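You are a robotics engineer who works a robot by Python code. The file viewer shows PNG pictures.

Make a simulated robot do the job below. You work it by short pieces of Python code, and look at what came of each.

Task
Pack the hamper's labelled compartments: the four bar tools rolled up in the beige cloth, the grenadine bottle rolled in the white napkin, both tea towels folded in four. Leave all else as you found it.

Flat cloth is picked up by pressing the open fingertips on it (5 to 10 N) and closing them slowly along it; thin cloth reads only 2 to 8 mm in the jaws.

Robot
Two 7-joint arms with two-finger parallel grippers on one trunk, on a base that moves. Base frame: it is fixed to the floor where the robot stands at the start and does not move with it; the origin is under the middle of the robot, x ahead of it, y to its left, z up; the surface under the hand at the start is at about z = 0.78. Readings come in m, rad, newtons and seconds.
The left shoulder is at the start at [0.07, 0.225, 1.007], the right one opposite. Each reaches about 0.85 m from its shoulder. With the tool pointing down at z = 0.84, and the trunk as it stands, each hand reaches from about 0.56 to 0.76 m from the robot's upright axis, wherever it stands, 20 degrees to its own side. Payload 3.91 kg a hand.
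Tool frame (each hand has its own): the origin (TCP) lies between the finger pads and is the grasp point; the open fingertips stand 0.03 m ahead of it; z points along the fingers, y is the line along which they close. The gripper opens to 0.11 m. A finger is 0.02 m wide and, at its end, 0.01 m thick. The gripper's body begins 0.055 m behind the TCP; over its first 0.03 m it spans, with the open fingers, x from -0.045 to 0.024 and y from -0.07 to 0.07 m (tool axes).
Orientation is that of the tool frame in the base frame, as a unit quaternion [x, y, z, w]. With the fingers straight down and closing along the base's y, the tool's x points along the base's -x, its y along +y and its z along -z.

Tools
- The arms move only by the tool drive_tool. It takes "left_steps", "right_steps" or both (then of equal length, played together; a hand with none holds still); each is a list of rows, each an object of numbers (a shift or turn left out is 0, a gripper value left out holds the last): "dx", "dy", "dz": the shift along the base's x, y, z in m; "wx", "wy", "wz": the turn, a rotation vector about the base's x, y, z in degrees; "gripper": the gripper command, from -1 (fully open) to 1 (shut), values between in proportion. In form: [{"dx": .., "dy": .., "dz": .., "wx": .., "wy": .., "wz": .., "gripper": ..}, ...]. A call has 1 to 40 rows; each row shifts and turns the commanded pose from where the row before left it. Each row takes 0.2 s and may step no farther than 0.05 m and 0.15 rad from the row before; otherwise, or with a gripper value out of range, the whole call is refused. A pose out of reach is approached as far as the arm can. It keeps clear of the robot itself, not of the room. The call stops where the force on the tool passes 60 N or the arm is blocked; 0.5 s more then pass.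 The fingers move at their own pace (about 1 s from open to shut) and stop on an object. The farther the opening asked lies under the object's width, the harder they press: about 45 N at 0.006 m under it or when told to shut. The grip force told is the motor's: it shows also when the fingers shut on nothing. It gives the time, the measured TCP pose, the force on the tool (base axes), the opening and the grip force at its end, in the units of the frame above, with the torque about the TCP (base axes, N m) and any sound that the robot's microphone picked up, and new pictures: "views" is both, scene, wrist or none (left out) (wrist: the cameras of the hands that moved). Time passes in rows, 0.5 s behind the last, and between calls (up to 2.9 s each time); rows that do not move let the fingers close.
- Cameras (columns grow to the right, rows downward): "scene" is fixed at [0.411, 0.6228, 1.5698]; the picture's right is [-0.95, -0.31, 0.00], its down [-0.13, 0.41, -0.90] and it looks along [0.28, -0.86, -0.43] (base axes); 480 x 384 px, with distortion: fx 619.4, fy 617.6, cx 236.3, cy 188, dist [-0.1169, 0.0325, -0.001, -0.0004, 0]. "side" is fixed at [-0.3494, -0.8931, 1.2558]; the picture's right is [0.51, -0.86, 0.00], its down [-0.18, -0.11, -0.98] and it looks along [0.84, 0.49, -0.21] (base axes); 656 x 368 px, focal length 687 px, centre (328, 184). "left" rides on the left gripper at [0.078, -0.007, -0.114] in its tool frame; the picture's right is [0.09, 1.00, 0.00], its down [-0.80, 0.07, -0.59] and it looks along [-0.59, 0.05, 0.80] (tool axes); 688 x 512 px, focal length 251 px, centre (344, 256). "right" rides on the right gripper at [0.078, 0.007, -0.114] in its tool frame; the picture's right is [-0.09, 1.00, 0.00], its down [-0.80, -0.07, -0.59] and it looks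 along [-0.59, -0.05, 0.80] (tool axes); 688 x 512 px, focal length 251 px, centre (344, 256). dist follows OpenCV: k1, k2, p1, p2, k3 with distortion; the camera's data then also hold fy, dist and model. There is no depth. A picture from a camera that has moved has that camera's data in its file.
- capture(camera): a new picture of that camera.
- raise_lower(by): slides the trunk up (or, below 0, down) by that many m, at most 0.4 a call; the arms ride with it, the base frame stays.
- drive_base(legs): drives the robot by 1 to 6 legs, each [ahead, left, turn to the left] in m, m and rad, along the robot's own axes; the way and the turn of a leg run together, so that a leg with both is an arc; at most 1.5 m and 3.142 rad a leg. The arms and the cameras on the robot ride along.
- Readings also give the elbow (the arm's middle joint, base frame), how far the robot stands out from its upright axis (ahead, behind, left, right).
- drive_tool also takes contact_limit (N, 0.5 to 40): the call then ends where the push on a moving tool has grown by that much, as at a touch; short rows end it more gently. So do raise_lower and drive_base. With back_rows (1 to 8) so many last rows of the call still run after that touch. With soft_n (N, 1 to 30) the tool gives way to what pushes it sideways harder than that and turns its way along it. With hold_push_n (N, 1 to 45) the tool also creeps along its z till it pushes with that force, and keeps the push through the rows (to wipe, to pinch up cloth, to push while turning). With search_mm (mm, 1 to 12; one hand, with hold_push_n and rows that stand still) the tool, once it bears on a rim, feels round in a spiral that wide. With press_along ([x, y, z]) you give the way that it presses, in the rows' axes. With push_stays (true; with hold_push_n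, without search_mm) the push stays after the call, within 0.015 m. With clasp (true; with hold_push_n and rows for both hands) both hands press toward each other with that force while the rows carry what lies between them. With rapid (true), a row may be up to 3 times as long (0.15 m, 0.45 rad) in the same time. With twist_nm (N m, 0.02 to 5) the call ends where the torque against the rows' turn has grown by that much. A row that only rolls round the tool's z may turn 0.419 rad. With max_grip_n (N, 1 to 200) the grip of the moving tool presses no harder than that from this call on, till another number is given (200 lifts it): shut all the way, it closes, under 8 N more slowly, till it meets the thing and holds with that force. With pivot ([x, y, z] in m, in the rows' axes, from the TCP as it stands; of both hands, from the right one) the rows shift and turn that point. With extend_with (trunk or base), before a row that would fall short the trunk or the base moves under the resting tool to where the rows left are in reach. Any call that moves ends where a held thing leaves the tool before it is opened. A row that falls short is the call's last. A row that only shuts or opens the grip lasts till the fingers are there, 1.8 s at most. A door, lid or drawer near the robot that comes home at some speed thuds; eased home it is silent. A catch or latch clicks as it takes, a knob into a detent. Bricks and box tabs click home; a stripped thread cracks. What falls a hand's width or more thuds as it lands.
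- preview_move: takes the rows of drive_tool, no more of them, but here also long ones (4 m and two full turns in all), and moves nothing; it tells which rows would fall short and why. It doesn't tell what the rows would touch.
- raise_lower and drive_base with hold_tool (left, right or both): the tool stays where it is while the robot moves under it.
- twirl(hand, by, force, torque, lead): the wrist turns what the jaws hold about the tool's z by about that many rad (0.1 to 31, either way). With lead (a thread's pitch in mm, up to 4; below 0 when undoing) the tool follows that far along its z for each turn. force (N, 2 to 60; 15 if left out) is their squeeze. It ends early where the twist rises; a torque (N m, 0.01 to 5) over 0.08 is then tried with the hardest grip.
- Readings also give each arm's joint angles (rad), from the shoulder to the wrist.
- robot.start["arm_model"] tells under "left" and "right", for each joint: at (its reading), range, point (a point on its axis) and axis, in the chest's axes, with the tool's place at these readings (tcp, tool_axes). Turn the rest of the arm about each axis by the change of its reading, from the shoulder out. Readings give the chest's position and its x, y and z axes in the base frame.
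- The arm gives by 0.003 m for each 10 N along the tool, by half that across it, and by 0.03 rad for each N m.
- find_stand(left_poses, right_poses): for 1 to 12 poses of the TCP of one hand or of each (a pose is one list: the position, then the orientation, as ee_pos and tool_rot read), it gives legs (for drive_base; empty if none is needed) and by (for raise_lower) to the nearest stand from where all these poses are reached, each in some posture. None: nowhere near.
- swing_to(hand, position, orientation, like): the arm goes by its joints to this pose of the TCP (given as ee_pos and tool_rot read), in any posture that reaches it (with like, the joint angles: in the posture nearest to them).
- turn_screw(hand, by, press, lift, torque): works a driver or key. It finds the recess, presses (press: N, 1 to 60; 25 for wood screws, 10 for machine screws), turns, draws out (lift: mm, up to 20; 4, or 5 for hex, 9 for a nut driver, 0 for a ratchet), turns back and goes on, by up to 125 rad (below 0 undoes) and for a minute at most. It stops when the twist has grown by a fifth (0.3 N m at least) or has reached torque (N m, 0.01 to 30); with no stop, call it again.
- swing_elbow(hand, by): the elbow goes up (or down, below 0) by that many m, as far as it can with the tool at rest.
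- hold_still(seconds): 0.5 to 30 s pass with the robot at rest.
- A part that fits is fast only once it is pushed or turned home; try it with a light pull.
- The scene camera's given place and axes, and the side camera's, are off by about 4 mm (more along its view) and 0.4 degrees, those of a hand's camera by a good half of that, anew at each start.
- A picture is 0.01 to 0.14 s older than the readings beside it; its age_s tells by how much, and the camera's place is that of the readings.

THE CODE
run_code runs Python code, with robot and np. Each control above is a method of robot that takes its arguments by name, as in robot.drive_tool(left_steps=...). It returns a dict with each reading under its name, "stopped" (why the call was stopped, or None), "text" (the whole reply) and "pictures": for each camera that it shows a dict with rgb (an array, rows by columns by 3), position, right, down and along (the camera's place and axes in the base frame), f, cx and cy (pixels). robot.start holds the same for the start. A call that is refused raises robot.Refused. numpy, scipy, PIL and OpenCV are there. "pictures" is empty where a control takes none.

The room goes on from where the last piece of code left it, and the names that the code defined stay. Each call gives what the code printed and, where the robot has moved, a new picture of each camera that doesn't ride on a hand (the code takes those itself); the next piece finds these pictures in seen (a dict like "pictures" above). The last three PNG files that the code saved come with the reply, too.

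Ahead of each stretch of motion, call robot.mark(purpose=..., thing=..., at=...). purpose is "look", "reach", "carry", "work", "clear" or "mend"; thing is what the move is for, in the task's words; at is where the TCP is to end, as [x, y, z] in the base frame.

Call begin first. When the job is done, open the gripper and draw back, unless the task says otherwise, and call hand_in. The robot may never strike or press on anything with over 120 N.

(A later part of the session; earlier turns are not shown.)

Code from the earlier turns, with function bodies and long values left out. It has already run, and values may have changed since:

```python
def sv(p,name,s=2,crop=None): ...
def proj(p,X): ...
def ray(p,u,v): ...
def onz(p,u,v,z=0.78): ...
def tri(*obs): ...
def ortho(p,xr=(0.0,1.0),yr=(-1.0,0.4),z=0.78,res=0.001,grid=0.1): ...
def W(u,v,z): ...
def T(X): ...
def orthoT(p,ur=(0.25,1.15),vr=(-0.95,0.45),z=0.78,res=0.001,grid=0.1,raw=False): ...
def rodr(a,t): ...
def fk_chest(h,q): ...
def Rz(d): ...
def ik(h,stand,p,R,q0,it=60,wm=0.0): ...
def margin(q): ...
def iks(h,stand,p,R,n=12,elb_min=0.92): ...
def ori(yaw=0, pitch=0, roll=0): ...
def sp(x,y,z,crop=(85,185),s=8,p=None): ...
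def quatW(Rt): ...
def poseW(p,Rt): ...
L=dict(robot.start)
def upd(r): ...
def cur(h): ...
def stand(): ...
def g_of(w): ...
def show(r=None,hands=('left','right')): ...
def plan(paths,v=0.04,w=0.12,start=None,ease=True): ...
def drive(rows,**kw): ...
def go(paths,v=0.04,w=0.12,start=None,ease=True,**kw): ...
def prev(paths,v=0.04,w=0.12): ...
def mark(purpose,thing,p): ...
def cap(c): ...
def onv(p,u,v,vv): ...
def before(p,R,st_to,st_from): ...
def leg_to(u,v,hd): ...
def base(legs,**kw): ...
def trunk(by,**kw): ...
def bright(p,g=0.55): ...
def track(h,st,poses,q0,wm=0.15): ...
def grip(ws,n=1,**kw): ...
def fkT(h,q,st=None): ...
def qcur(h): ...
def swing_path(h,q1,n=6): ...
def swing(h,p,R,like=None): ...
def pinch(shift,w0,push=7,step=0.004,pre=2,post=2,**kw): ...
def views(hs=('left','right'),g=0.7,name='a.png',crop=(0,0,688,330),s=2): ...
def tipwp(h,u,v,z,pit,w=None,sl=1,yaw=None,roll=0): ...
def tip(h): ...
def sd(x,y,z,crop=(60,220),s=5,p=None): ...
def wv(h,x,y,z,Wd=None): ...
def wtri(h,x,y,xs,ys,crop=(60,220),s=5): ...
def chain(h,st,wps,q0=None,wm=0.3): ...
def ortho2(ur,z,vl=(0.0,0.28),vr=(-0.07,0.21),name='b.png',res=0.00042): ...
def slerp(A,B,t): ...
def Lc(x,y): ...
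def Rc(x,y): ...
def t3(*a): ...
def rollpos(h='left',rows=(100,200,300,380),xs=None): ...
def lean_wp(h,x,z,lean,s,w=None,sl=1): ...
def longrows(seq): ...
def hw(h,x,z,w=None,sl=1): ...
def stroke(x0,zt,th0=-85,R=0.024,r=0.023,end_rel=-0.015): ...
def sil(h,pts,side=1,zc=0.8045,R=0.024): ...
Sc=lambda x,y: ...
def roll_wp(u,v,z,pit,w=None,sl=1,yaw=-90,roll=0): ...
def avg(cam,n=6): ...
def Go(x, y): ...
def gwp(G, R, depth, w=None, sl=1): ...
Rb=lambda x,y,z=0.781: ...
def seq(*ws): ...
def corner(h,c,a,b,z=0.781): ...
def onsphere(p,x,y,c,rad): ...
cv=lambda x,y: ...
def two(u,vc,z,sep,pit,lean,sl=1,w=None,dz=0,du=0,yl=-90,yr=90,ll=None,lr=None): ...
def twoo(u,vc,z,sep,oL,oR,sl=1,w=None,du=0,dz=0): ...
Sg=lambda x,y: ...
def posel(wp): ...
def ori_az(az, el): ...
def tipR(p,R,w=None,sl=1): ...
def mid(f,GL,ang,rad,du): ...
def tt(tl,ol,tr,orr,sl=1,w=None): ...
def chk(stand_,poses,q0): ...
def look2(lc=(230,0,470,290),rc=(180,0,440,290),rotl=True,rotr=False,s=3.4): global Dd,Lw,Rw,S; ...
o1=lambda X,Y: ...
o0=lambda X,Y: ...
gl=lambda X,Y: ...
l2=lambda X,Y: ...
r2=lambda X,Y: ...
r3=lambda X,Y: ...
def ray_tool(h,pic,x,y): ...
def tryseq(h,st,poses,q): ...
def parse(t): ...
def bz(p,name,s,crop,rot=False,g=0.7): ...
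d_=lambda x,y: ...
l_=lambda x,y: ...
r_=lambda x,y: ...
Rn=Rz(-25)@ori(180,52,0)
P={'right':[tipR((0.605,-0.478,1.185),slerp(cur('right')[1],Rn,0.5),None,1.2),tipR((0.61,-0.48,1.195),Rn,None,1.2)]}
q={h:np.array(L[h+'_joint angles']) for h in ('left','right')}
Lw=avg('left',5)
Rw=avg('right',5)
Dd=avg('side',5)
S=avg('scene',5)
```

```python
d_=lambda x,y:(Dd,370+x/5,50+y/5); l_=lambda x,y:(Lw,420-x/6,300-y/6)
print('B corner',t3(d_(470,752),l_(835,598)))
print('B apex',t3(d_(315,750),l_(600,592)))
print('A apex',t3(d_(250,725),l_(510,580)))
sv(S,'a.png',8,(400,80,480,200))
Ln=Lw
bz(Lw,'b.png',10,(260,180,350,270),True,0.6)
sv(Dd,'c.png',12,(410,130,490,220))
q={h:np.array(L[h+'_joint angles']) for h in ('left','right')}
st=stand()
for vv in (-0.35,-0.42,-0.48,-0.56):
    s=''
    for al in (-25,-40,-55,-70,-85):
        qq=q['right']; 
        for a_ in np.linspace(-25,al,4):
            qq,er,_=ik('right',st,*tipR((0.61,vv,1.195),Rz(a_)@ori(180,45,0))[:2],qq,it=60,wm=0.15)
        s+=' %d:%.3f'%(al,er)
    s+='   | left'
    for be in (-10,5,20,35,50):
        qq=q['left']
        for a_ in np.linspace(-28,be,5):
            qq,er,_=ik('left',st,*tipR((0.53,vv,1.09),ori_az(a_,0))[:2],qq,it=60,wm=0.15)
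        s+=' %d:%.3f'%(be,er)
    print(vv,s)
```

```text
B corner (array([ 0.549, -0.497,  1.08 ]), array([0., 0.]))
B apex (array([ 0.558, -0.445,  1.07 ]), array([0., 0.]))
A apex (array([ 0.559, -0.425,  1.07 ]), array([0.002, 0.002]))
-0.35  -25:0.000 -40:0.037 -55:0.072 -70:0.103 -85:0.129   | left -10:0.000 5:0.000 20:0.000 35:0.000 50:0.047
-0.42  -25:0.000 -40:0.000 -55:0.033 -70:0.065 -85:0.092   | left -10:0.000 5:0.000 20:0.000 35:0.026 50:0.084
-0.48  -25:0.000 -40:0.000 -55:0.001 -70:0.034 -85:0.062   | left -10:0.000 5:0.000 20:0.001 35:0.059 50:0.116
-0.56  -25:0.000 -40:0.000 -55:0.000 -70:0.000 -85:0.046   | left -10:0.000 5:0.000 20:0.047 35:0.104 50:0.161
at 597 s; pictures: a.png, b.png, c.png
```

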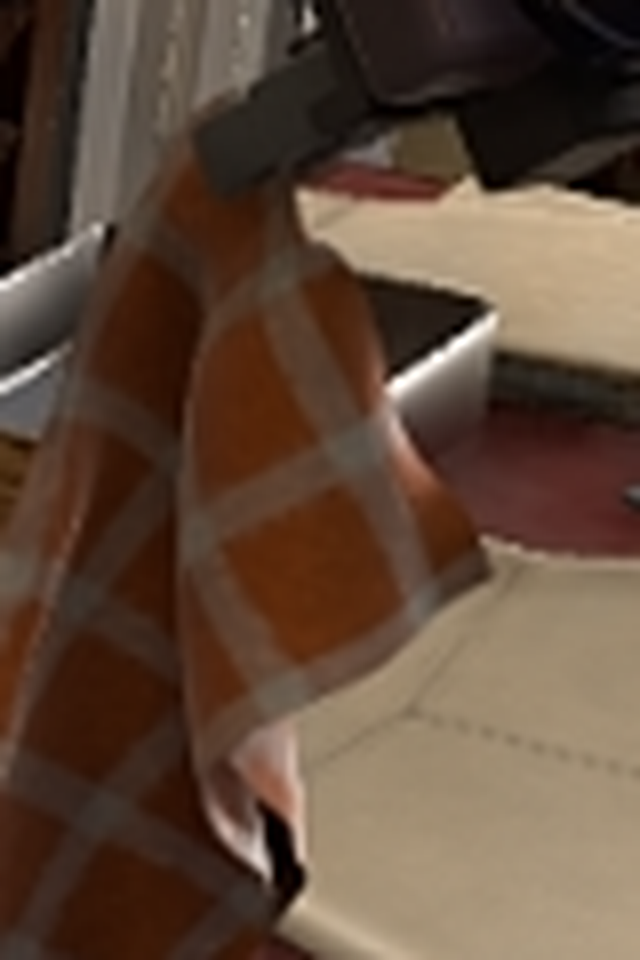

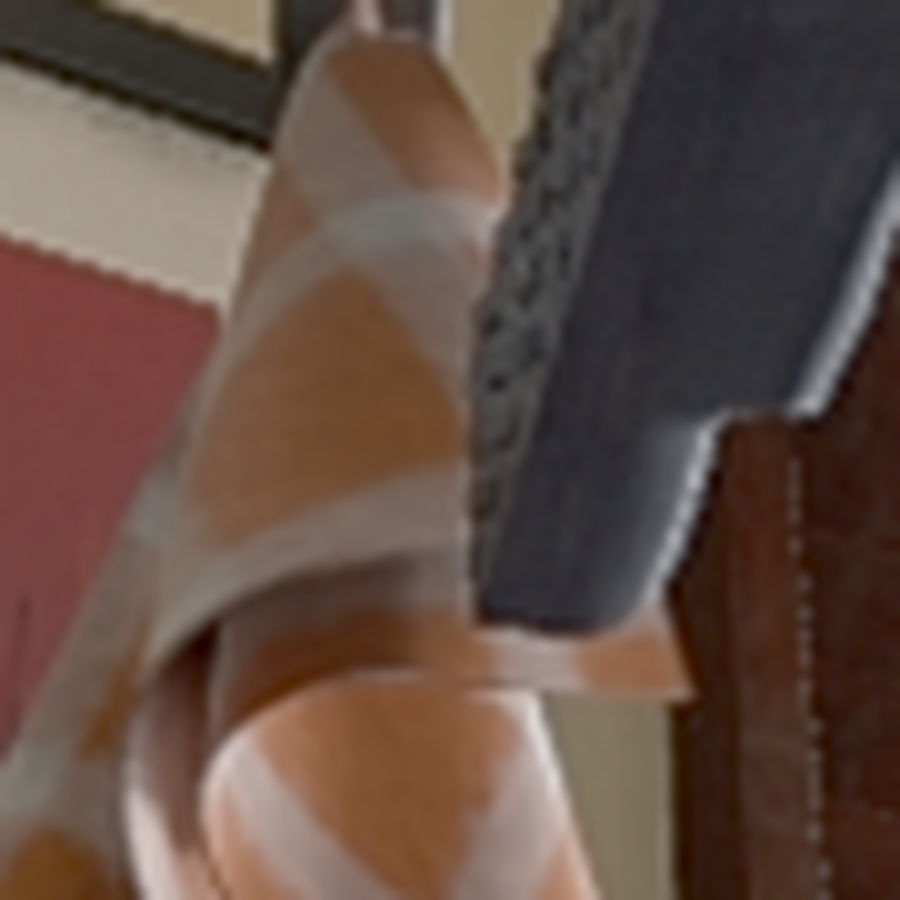

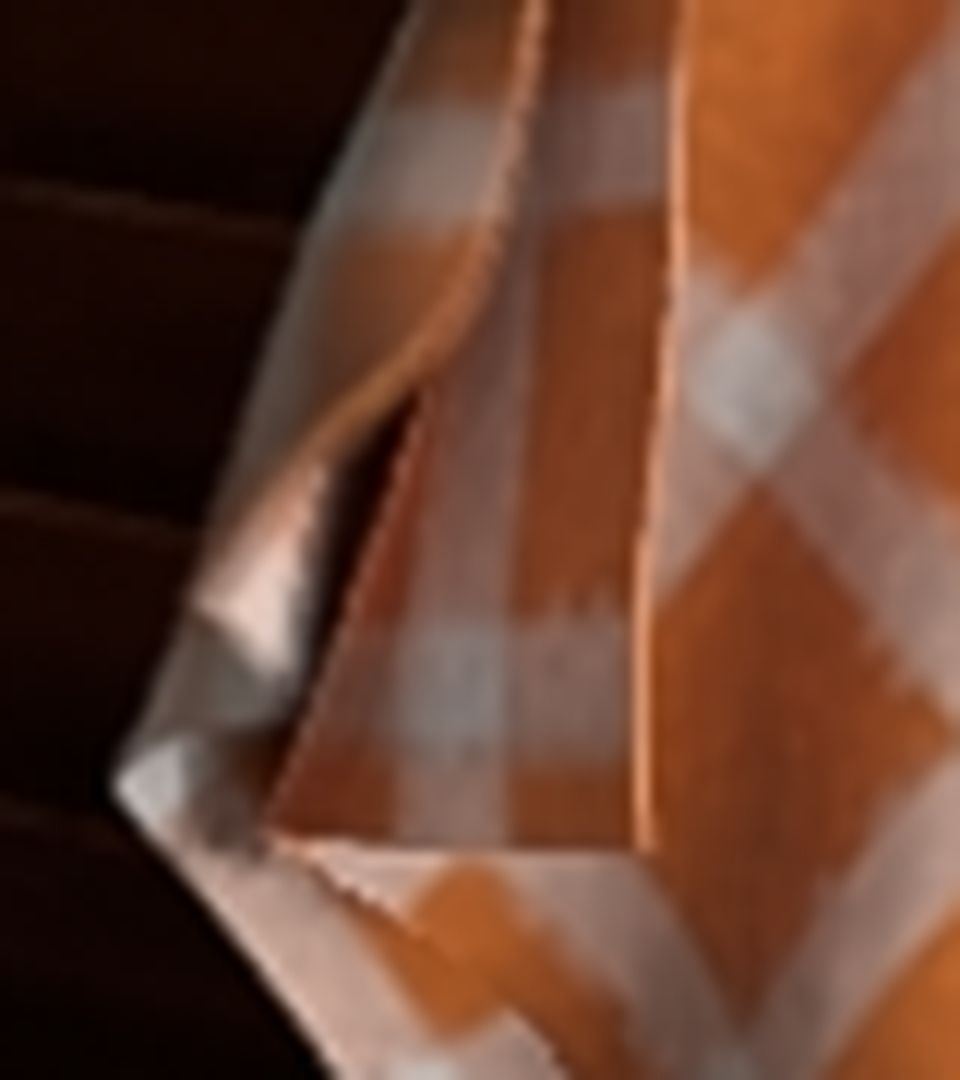

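```python
print('A corner',t3((Dd,426.7,180.7),(S,461,151.3)))
Rn=Rz(-57)@ori(180,48,0)
P={'right':[tipR((0.61,-0.495,1.195),Rz(-42)@ori(180,50,0),None,1.3),tipR((0.61,-0.505,1.195),Rn,None,1.3)],
   'left':[tipR((0.445,-0.42,1.05),ori_az(-5,2),0.06),tipR((0.465,-0.485,1.07),ori_az(19,0),0.07)]}
r=prev(P)
Pf={h:P[h]+[w] for h,w in (('right',P['right'][-1]),('left',tipR((0.565,-0.45,1.095),ori_az(20,0),0.07)))}
r=prev(Pf)
```

```text
A corner (array([ 0.529, -0.464,  1.103]), array([0.004, 0.004]))
rows 9
left hand would fall short: row 8, 9 (row 8: the arm would meet the robot's body; short by 0.018 m and 0.087 rad; no clear posture reaches the last pose from here; it does with the base -0.1 m ahead and 0.0 to the left; it does with the tool turned by [0.0, 0.0, -0.262] rad about the base axes; with extend_with the robot looks for a place from which the rows are in reach)
right hand would fall short: row 7, 8 (row 7: the arm would meet the robot's body; short by 0.002 m and 0.07 rad; no clear posture reaches the last pose from here; it does with the base 0.071 m ahead and 0.071 to the left; it does with the tool turned by [0.035, -0.175, 0.192] rad about the base axes; with extend_with the robot looks for a place from which the rows are in reach)
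rows 12
left hand would fall short: row 8, 9 (row 8: the arm would meet the robot's body; short by 0.017 m and 0.122 rad; the last pose is in reach with the trunk moved by 0.05 m; with extend_with the robot looks for a place from which the rows are in reach)
right hand would fall short: row 7, 8 (row 7: the arm would meet the robot's body; short by 0.002 m and 0.052 rad; no clear posture reaches the last pose from here; it does with the base 0.071 m ahead and 0.071 to the left; it does with the tool turned by [0.035, -0.175, 0.192] rad about the base axes; with extend_with the robot looks for a place from which the rows are in reach)
at 600 s; pictures: scene, side
```

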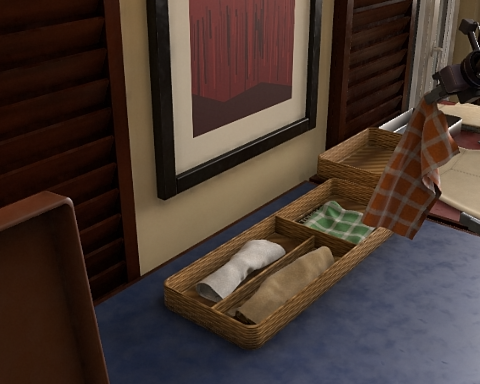

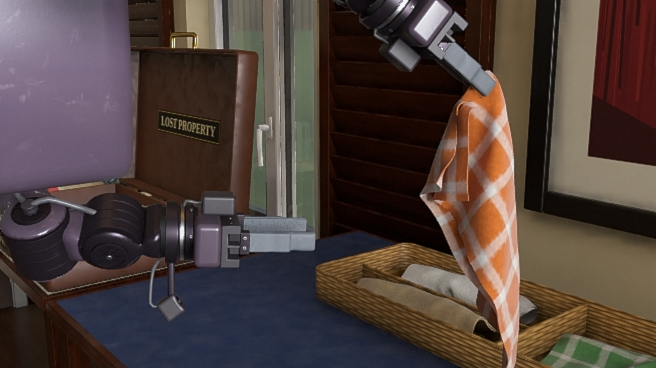

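```python
def okp(P):
    rows,_=plan(P); t=robot.preview_move(**{h+'_steps':rows[h][:40] for h in rows})['text']
    return 'fall short' not in t,t
res=[]
for (uu,vv,zz) in [(0.61,-0.50,1.195),(0.61,-0.56,1.195),(0.66,-0.50,1.22),(0.66,-0.56,1.22),(0.66,-0.62,1.22)]:
    for pit in (38,48):
        best=None
        for al in (-40,-50,-60,-70):
            ok,t=okp({'right':[tipR((uu,vv,zz),Rz(al)@ori(180,pit,0))]})
            if not ok: break
            best=al
        if best is None: print(uu,vv,zz,pit,'none'); continue
        off=Rz(best+25)@np.array([-0.071,0.0,-0.105]); c=np.array([uu,vv,zz])+off
        bb=None
        for be in (-10,0,8,16,24,32):
            Rl=ori_az(be,0)
            ok,t=okp({'left':[tipR(c-0.05*Rl[:,2],Rl),tipR(c+0.025*Rl[:,2],Rl)]})
            if not ok: break
            bb=be
        print(uu,vv,zz,pit,'alpha',best,'corner',c.round(3),'beta',bb)
```

```text
0.61 -0.5 1.195 38 alpha -60 corner [ 0.552 -0.459  1.09 ] beta 8
0.61 -0.5 1.195 48 alpha -50 corner [ 0.546 -0.47   1.09 ] beta 8
0.61 -0.56 1.195 38 alpha -70 corner [ 0.56 -0.51  1.09] beta 0
0.61 -0.56 1.195 48 alpha -60 corner [ 0.552 -0.519  1.09 ] beta 0
0.66 -0.5 1.22 38 alpha -50 corner [ 0.596 -0.47   1.115] beta 8
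0.66 -0.5 1.22 48 alpha -40 corner [ 0.591 -0.482  1.115] beta 0
0.66 -0.56 1.22 38 alpha -70 corner [ 0.61  -0.51   1.115] beta 0
0.66 -0.56 1.22 48 alpha -60 corner [ 0.602 -0.519  1.115] beta 0
0.66 -0.62 1.22 38 alpha -70 corner [ 0.61  -0.57   1.115] beta -10
0.66 -0.62 1.22 48 alpha -60 corner [ 0.602 -0.579  1.115] beta -10
at 600 s; pictures: scene, side
```

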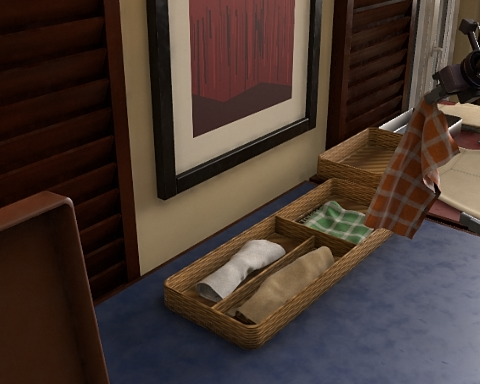

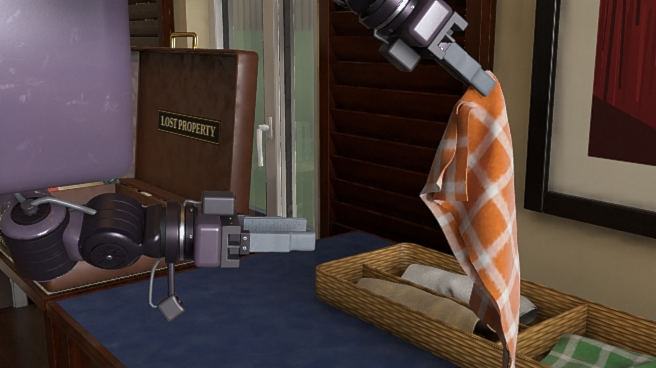

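```python
for (uu,vv,zz) in [(0.62,-0.49,1.19),(0.62,-0.51,1.19),(0.63,-0.53,1.19),(0.63,-0.51,1.17)]:
    for pit,al in ((42,-55),(42,-60),(38,-62),(40,-66)):
        Rn=Rz(al)@ori(180,pit,0)
        ok,t=okp({'right':[tipR((uu,vv,zz),Rn)]})
        if not ok: print(uu,vv,zz,pit,al,'right no'); continue
        off=Rz(al+25)@np.array([-0.071,0.0,-0.105]); c=np.array([uu,vv,zz])+off
        bb=None
        for be in (4,8,12,16,20,24):
            Rl=ori_az(be,0); wr=tipR((uu,vv,zz),Rn)
            ok,t=okp({'left':[tipR(c-0.045*Rl[:,2],Rl),tipR(c+0.025*Rl[:,2],Rl)],'right':[wr,wr]})
            if not ok: break
            bb=be
        print(uu,vv,zz,pit,al,'corner',c.round(3),'beta',bb)
```

```text
0.62 -0.49 1.19 42 -55 corner [ 0.559 -0.454  1.085] beta 8
0.62 -0.49 1.19 42 -60 right no
0.62 -0.49 1.19 38 -62 right no
0.62 -0.49 1.19 40 -66 right no
0.62 -0.51 1.19 42 -55 corner [ 0.559 -0.475  1.085] beta 8
0.62 -0.51 1.19 42 -60 corner [ 0.562 -0.469  1.085] beta 8
0.62 -0.51 1.19 38 -62 corner [ 0.563 -0.467  1.085] beta 8
0.62 -0.51 1.19 40 -66 right no
0.63 -0.53 1.19 42 -55 corner [ 0.569 -0.495  1.085] beta 4
0.63 -0.53 1.19 42 -60 corner [ 0.572 -0.489  1.085] beta 4
0.63 -0.53 1.19 38 -62 corner [ 0.573 -0.487  1.085] beta 4
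0.63 -0.53 1.19 40 -66 corner [ 0.576 -0.483  1.085] beta 4
0.63 -0.51 1.17 42 -55 corner [ 0.569 -0.475  1.065] beta 8
0.63 -0.51 1.17 42 -60 corner [ 0.572 -0.469  1.065] beta 8
0.63 -0.51 1.17 38 -62 corner [ 0.573 -0.467  1.065] beta 8
0.63 -0.51 1.17 40 -66 right no
at 600 s; pictures: scene, side
```

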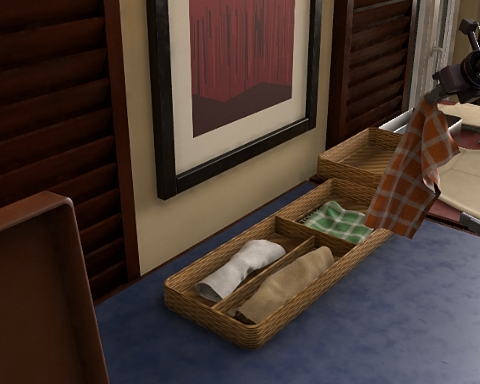

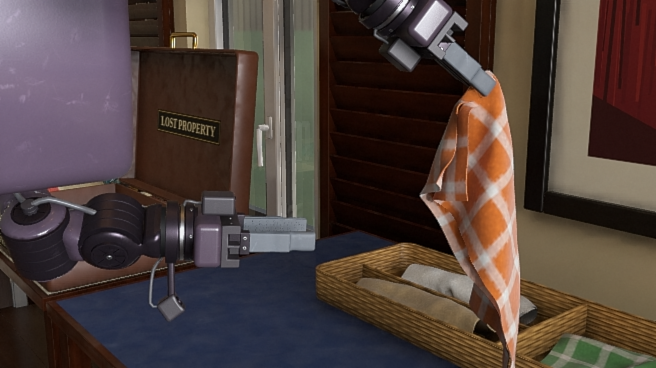

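```python
Rn=Rz(-60)@ori(180,42,0)
P={'right':[tipR((0.615,-0.497,1.196),Rz(-43)@ori(180,47,0),None,1.8),tipR((0.62,-0.51,1.196),Rn,None,1.8)],
   'left':[tipR((0.455,-0.425,1.06),ori_az(-10,2),0.065),tipR((0.495,-0.478,1.085),ori_az(7,0),0.075)]}
r=prev(P)
if 'fall short' not in r['text']:
    mark('reach','orange tea towel: both open corners',(0.465,-0.482,1.085))
    r=go(P)
    Lw=avg('left',5); Dd=avg('side',5); S=avg('scene',5)
    sv(Dd,'a.png',5,(370,50,570,260))
    bz(Lw,'b.png',5,(240,90,440,300),True,0.8)
    sv(S,'c.png',8,(400,70,480,200))
```

```text
rows 12
every row is in reach
right p [ 0.607 -0.491  1.218] z [ 0.389 -0.567 -0.726] y [-0.826 -0.564 -0.003] F [-3.   1.5 -0.4] w 0.0046 g 45.0 q [ 2.27 -0.27 -2.33  1.31 -1.47  0.36  0.67] elb [ 0.335 -0.556  1.512]
left p [ 0.465 -0.483  1.085] z [ 0.992  0.124 -0.003] y [-0.124  0.992  0.004] F [-5.9 -0.2 -1.4] w 0.0759 g 0.2 q [-0.07 -0.11 -1.2   1.73  1.3   0.04 -0.26] elb [ 0.091 -0.254  1.044]
stand [ 0.041 -0.429  0.577  1.34 ] t 604.1
  >> left joints allow a turn about the tool's z of: [2.793, -0.175] | right joints allow a turn about the tool's z of: [2.269, 0.0]
at 604 s; pictures: scene, side, a.png, b.png, c.png
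```

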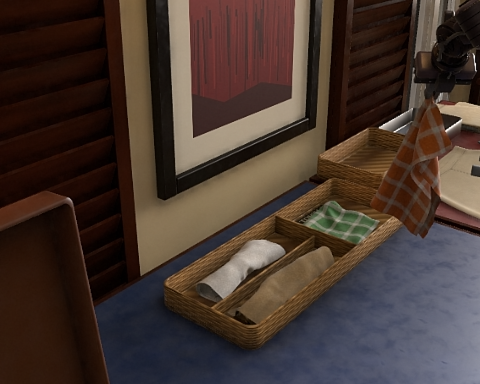

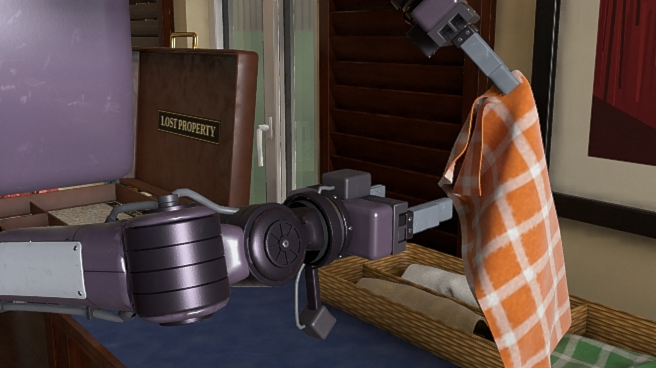

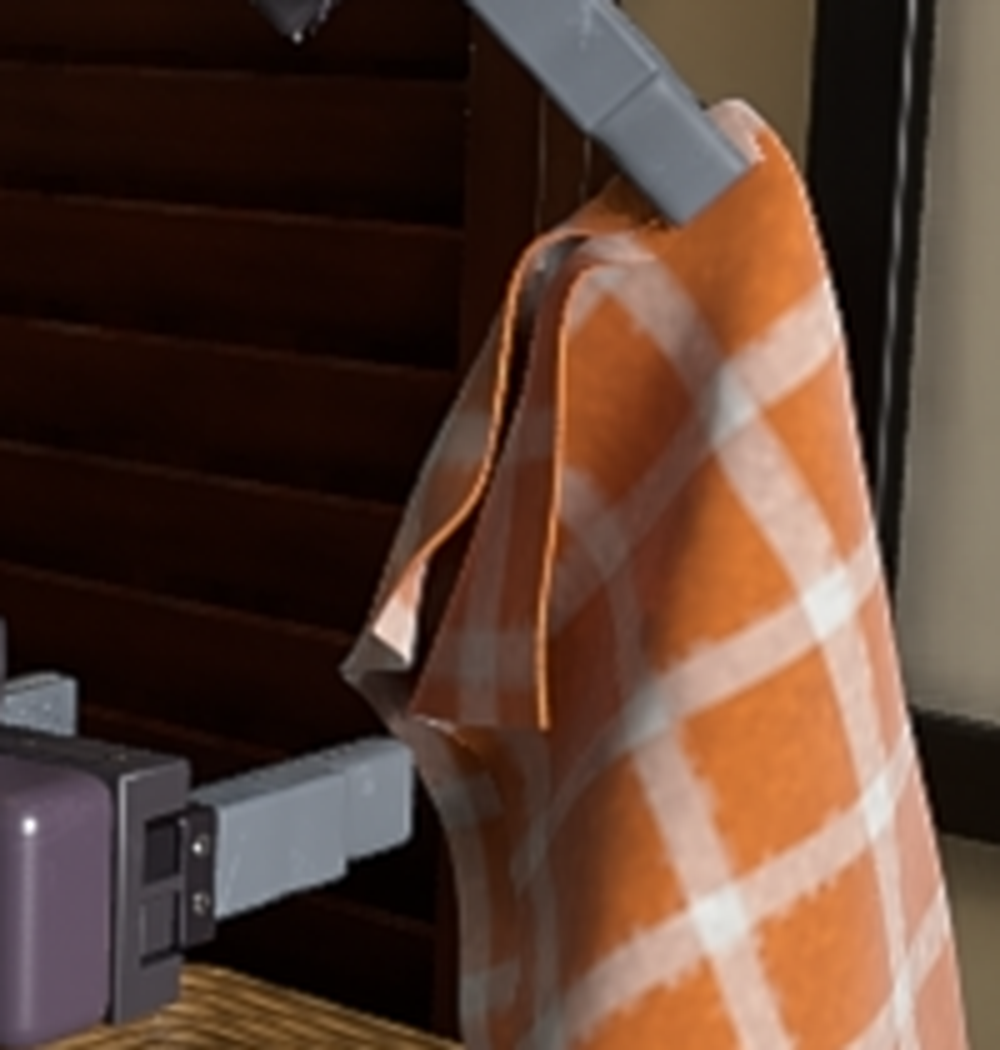

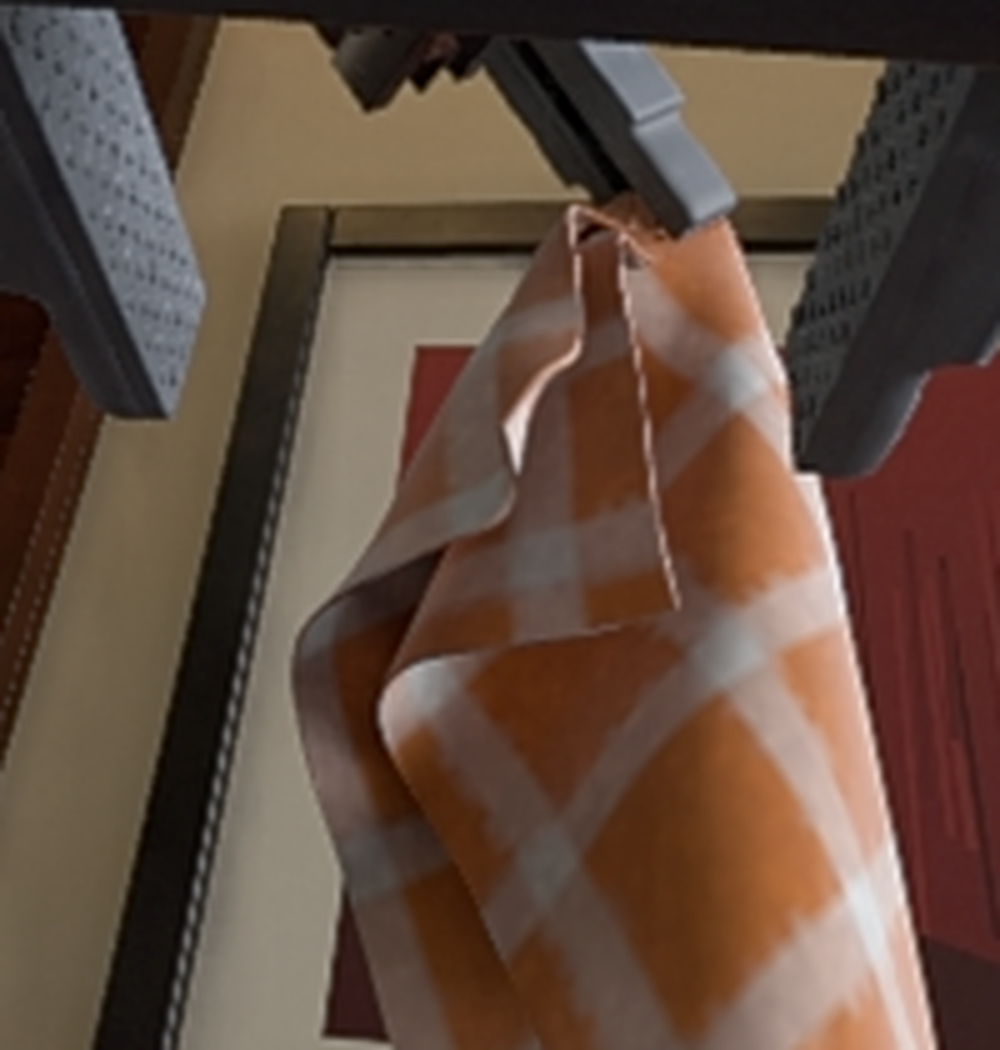

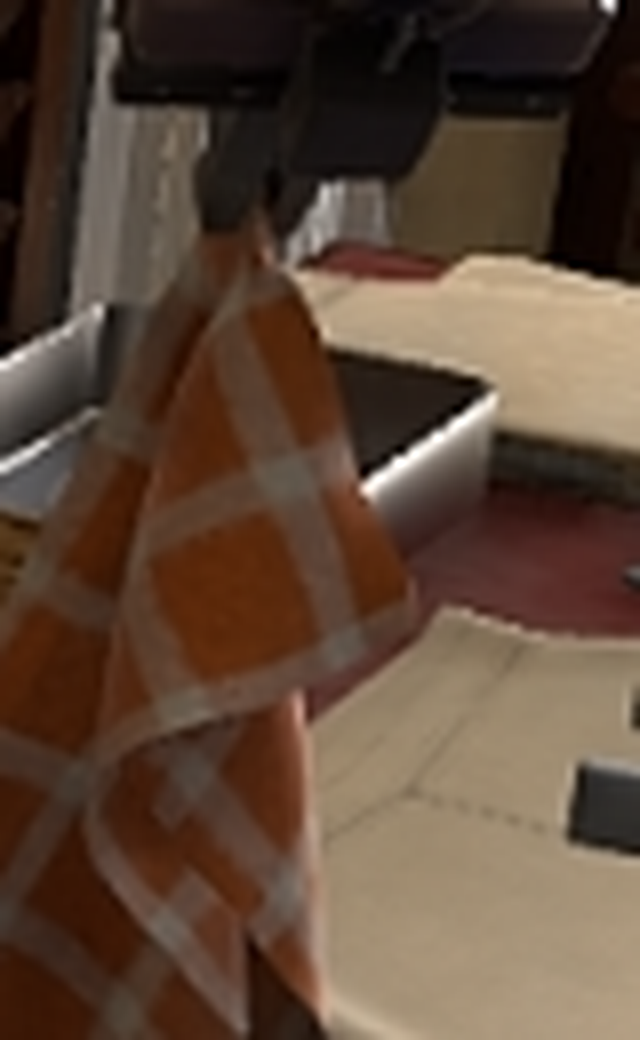

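```python
Lw=avg('left',5); Dd=avg('side',5); S=avg('scene',5)
sv(Dd,'a.png',9,(410,90,520,220))
bz(Lw,'b.png',8,(270,130,400,280),True,0.7)
sv(S,'c.png',8,(400,70,480,200))
```

```text
at 605 s; pictures: a.png, b.png, c.png
```

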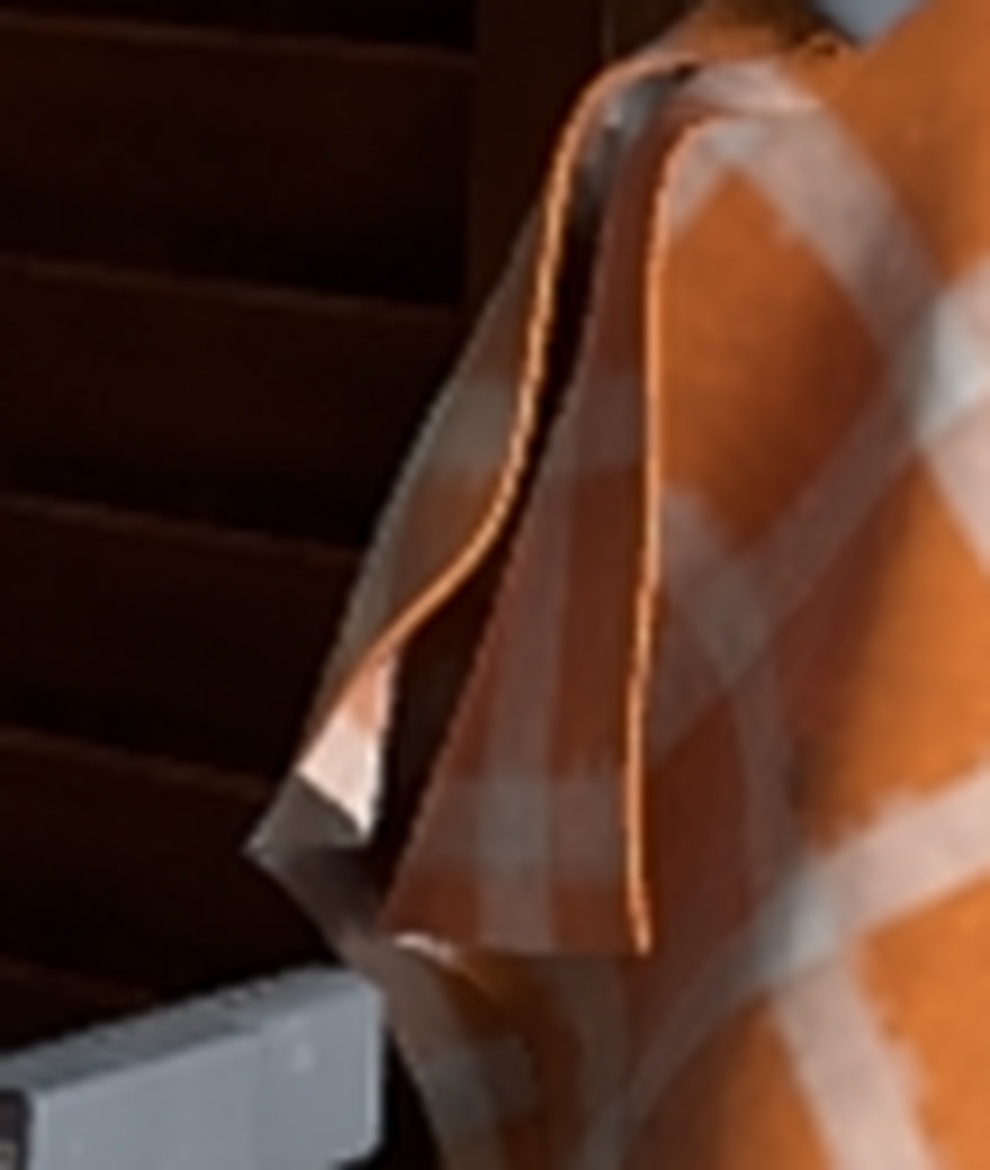

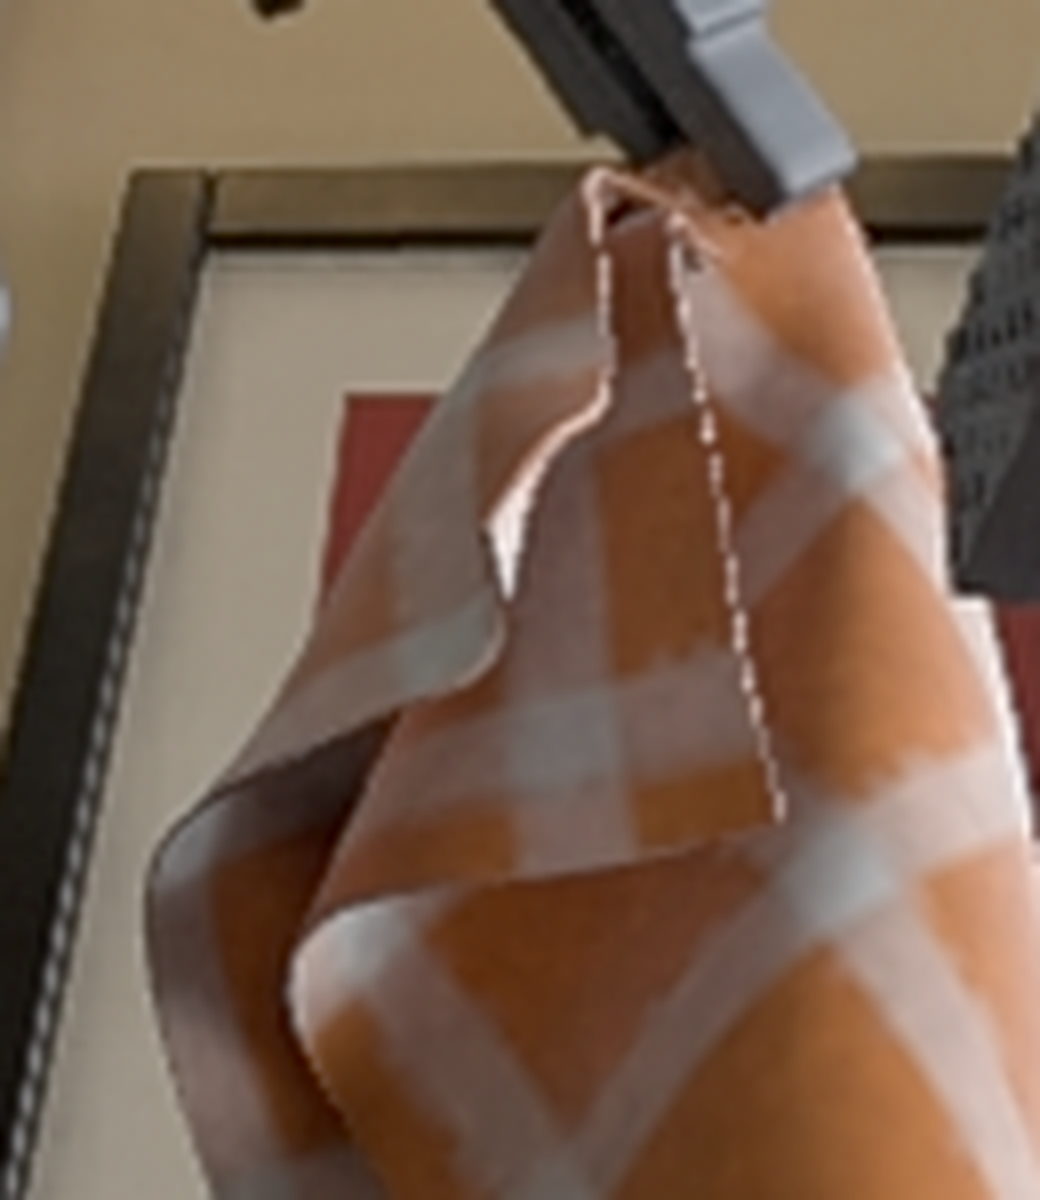

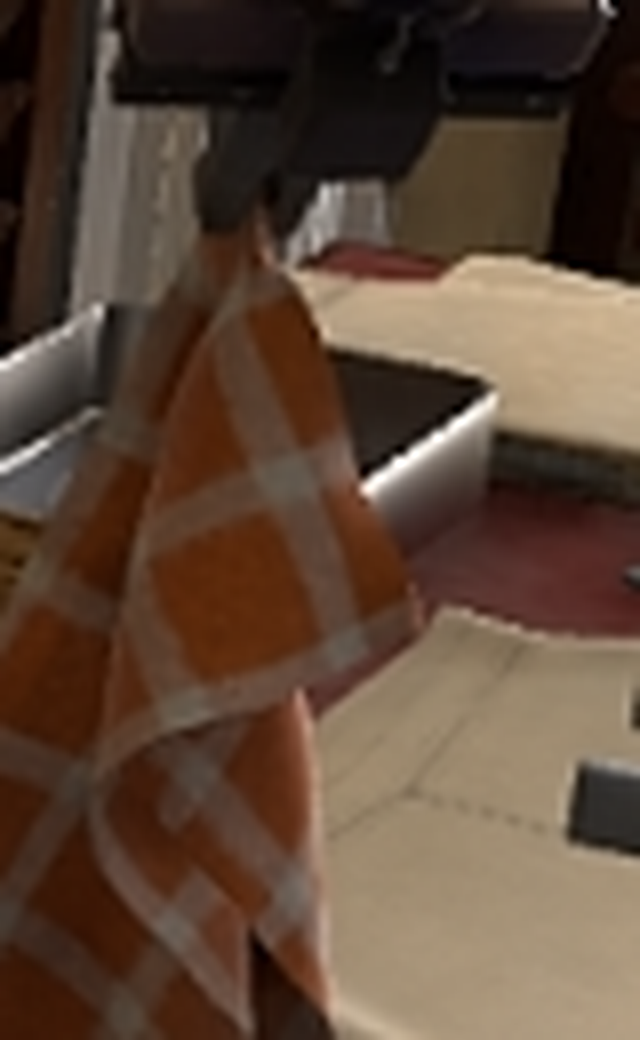

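```python
d_=lambda x,y:(Dd,410+x/9,90+y/9); l_=lambda x,y:(Lw,400-x/8,280-y/8); s_=lambda x,y:(S,400+x/8,70+y/8)
print('B corner',t3(d_(645,952),l_(782,825)))
print('B cross',t3(d_(515,830),l_(560,745)))
print('B edge at stripe1',t3(d_(632,820),l_(745,690)))
print('B edge at stripe2',t3(d_(655,420),l_(690,380)))
print('B apex',t3(d_(385,935),l_(330,915)))
print('A corner',t3(d_(298,772),l_(485,527)),t3(d_(298,772),l_(485,527),s_(415,615)))
print('A long edge',t3(d_(368,840),l_(505,625)))
print('A edge bend',t3(d_(495,530),l_(605,405)))
print('A edge stripe',t3(d_(525,425),l_(605,345)))
print('A cross',t3(l_(445,650),s_(345,645)))
print('A apex',t3(d_(247,850),l_(165,860)))
print('body cross',t3(d_(790,930),l_(840,885)))
print('body cross2',t3(d_(960,360),l_(850,440)))
```

```text
B corner (array([ 0.567, -0.506,  1.084]), array([0., 0.]))
B cross (array([ 0.573, -0.482,  1.094]), array([0.001, 0.001]))
B edge at stripe1 (array([ 0.568, -0.503,  1.099]), array([0., 0.]))
B edge at stripe2 (array([ 0.579, -0.496,  1.146]), array([0.001, 0.001]))
B apex (array([ 0.579, -0.456,  1.075]), array([0., 0.]))
A corner (array([ 0.539, -0.476,  1.105]), array([0.001, 0.001])) (array([ 0.549, -0.472,  1.107]), array([0.006, 0.004, 0.004]))
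A long edge (array([ 0.548, -0.478,  1.096]), array([0.001, 0.001]))
A edge bend (array([ 0.562, -0.486,  1.133]), array([0.001, 0.001]))
A edge stripe (array([ 0.568, -0.485,  1.145]), array([0.001, 0.001]))
A cross (array([ 0.568, -0.468,  1.1  ]), array([0.002, 0.002]))
A apex (array([ 0.578, -0.435,  1.082]), array([0.002, 0.002]))
body cross (array([ 0.587, -0.513,  1.085]), array([0.001, 0.001]))
body cross2 (array([ 0.608, -0.518,  1.153]), array([0., 0.]))
at 605 s; pictures: none, as the robot has not moved
```

```python
for (uu,vv,zz) in [(0.62,-0.51,1.22),(0.64,-0.51,1.22),(0.63,-0.49,1.23),(0.63,-0.53,1.22)]:
    for pit in (64,72,80):
        best=None
        for al in (0,-10,-20,-30,-40):
            Rn=Rz(al)@ori(180,pit,0)
            ok,t=okp({'right':[tipR((uu,vv,zz),Rn)]})
            if not ok: 
                if best is not None: break
                continue
            best=al
        if best is None: print(uu,vv,zz,pit,'none',t[:150]); continue
        Rn=Rz(best)@ori(180,pit,0)
        c=np.array([uu,vv,zz])+Rz(best)@np.array([-0.06,-0.01,-0.12]); bb=[]
        for be in (-10,-3,4,10):
            Rl=ori_az(be,0); wr=tipR((uu,vv,zz),Rn)
            ok,t=okp({'left':[tipR(tip('left'),cur('left')[1]),tipR(c+0.025*Rl[:,2],Rl)],'right':[wr,wr]})
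            if ok: bb.append(be)
        print(uu,vv,zz,pit,best,'corner',c.round(3),'beta',bb)
```

```text
0.62 -0.51 1.22 64 -30 corner [ 0.563 -0.489  1.1  ] beta [-10, -3, 4]
0.62 -0.51 1.22 72 -20 corner [ 0.56  -0.499  1.1  ] beta [-10, -3, 4]
0.62 -0.51 1.22 80 -10 corner [ 0.559 -0.509  1.1  ] beta [-10, -3]
0.64 -0.51 1.22 64 -30 corner [ 0.583 -0.489  1.1  ] beta [-10, -3, 4]
0.64 -0.51 1.22 72 -20 corner [ 0.58  -0.499  1.1  ] beta [-10, -3, 4]
0.64 -0.51 1.22 80 -20 corner [ 0.58  -0.499  1.1  ] beta []
0.63 -0.49 1.23 64 -30 corner [ 0.573 -0.469  1.11 ] beta [-10, -3, 4, 10]
0.63 -0.49 1.23 72 -20 corner [ 0.57  -0.479  1.11 ] beta [-10, -3, 4]
0.63 -0.49 1.23 80 -10 corner [ 0.569 -0.489  1.11 ] beta [-10, -3, 4]
0.63 -0.53 1.22 64 -40 corner [ 0.578 -0.499  1.1  ] beta [-10, -3, 4]
0.63 -0.53 1.22 72 -30 corner [ 0.573 -0.509  1.1  ] beta [-10, -3]
0.63 -0.53 1.22 80 -20 corner [ 0.57  -0.519  1.1  ] beta [-10, -3]
at 605 s; pictures: scene, side
```

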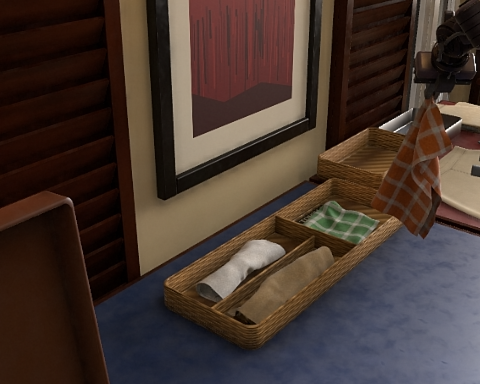

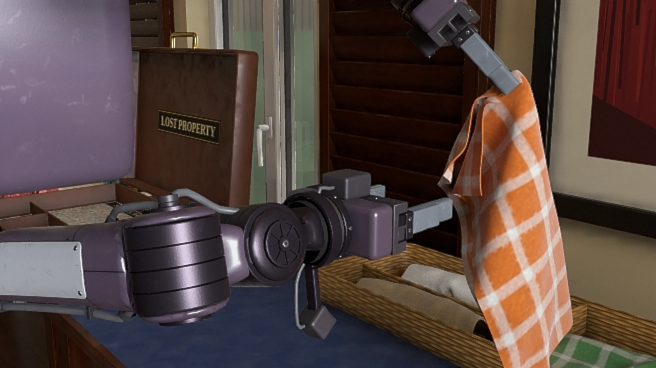

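```python
P={'right':[tipR((0.625,-0.507,1.213),Rz(-39)@ori(180,57,0),None,1.6),tipR((0.63,-0.50,1.23),Rz(-21)@ori(180,72,0),None,1.6)]}
r=prev(P)
if 'fall short' not in r['text']:
    mark('work','orange tea towel: let the open corners swing out',(0.603,-0.49,1.239))
    r=go(P)
    Lw=avg('left',5); Dd=avg('side',5); S=avg('scene',5)
    sv(Dd,'a.png',5,(370,30,570,240))
    bz(Lw,'b.png',5,(240,90,440,300),True,0.8)
    sv(S,'c.png',8,(400,70,480,200))
```

```text
rows 13
every row is in reach
right p [ 0.603 -0.489  1.239] z [ 0.888 -0.339 -0.311] y [-0.357 -0.934 -0.   ] F [-4.1  1.8 -0.6] w 0.0046 g 44.8 q [ 2.41 -0.22 -2.33  1.86 -1.36 -0.36  0.78] elb [ 0.312 -0.571  1.546]
stand [ 0.041 -0.429  0.577  1.34 ] t 607.6
  >> right joints allow a turn about the tool's z of: [2.269, 0.0]
at 608 s; pictures: scene, side, a.png, b.png, c.png
```

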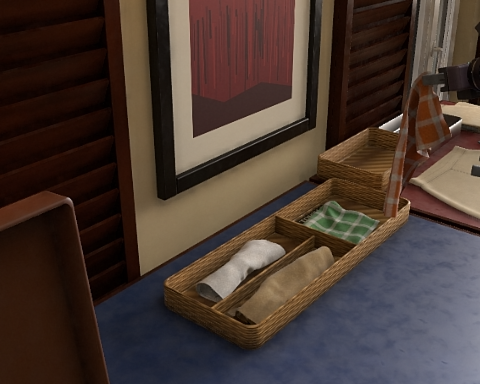

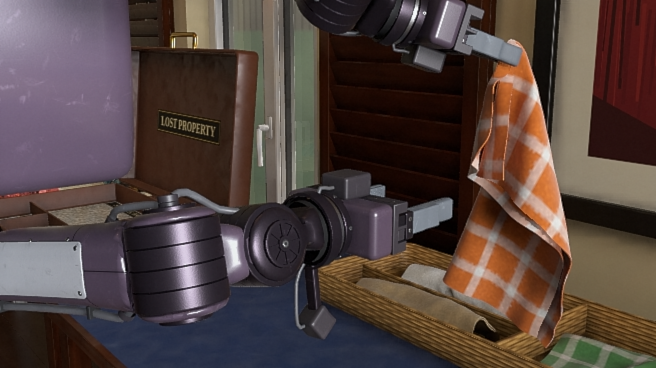

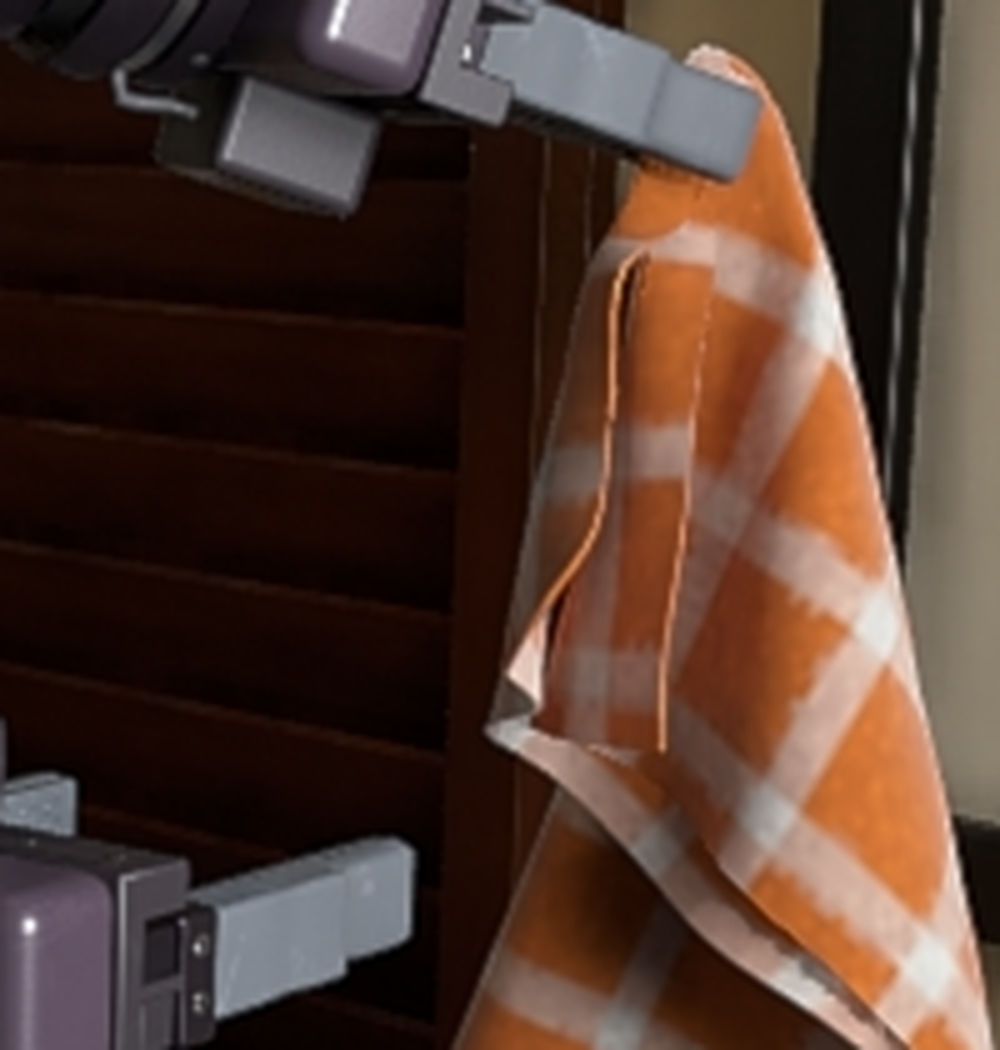

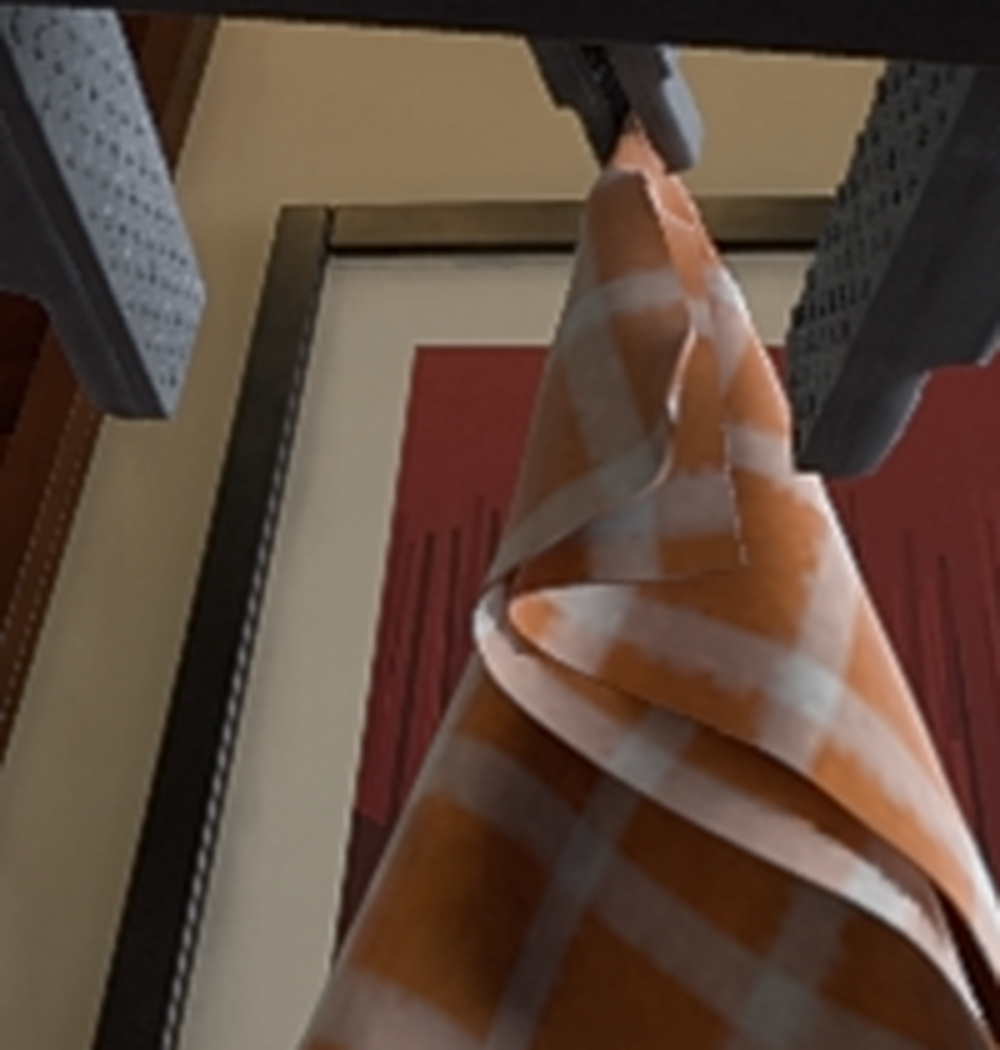

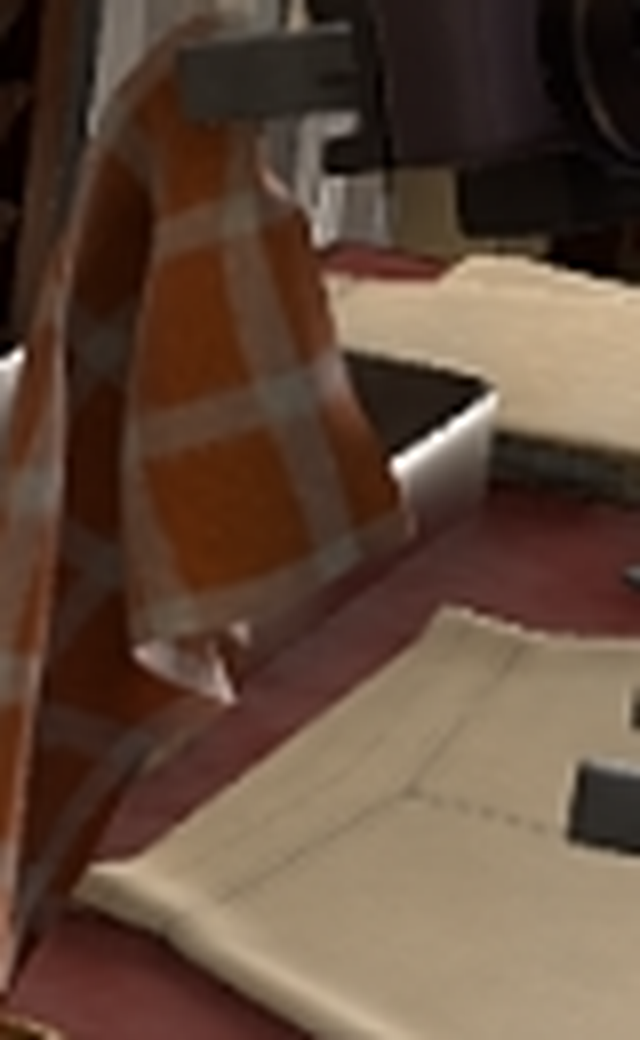

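```python
Lw=avg('left',5); Dd=avg('side',5); S=avg('scene',5)
sv(Dd,'a.png',8,(440,70,570,220))
bz(Lw,'b.png',9,(250,140,370,280),True,0.7)
sv(S,'c.png',5,(370,60,480,250))
```

```text
at 610 s; pictures: a.png, b.png, c.png
```

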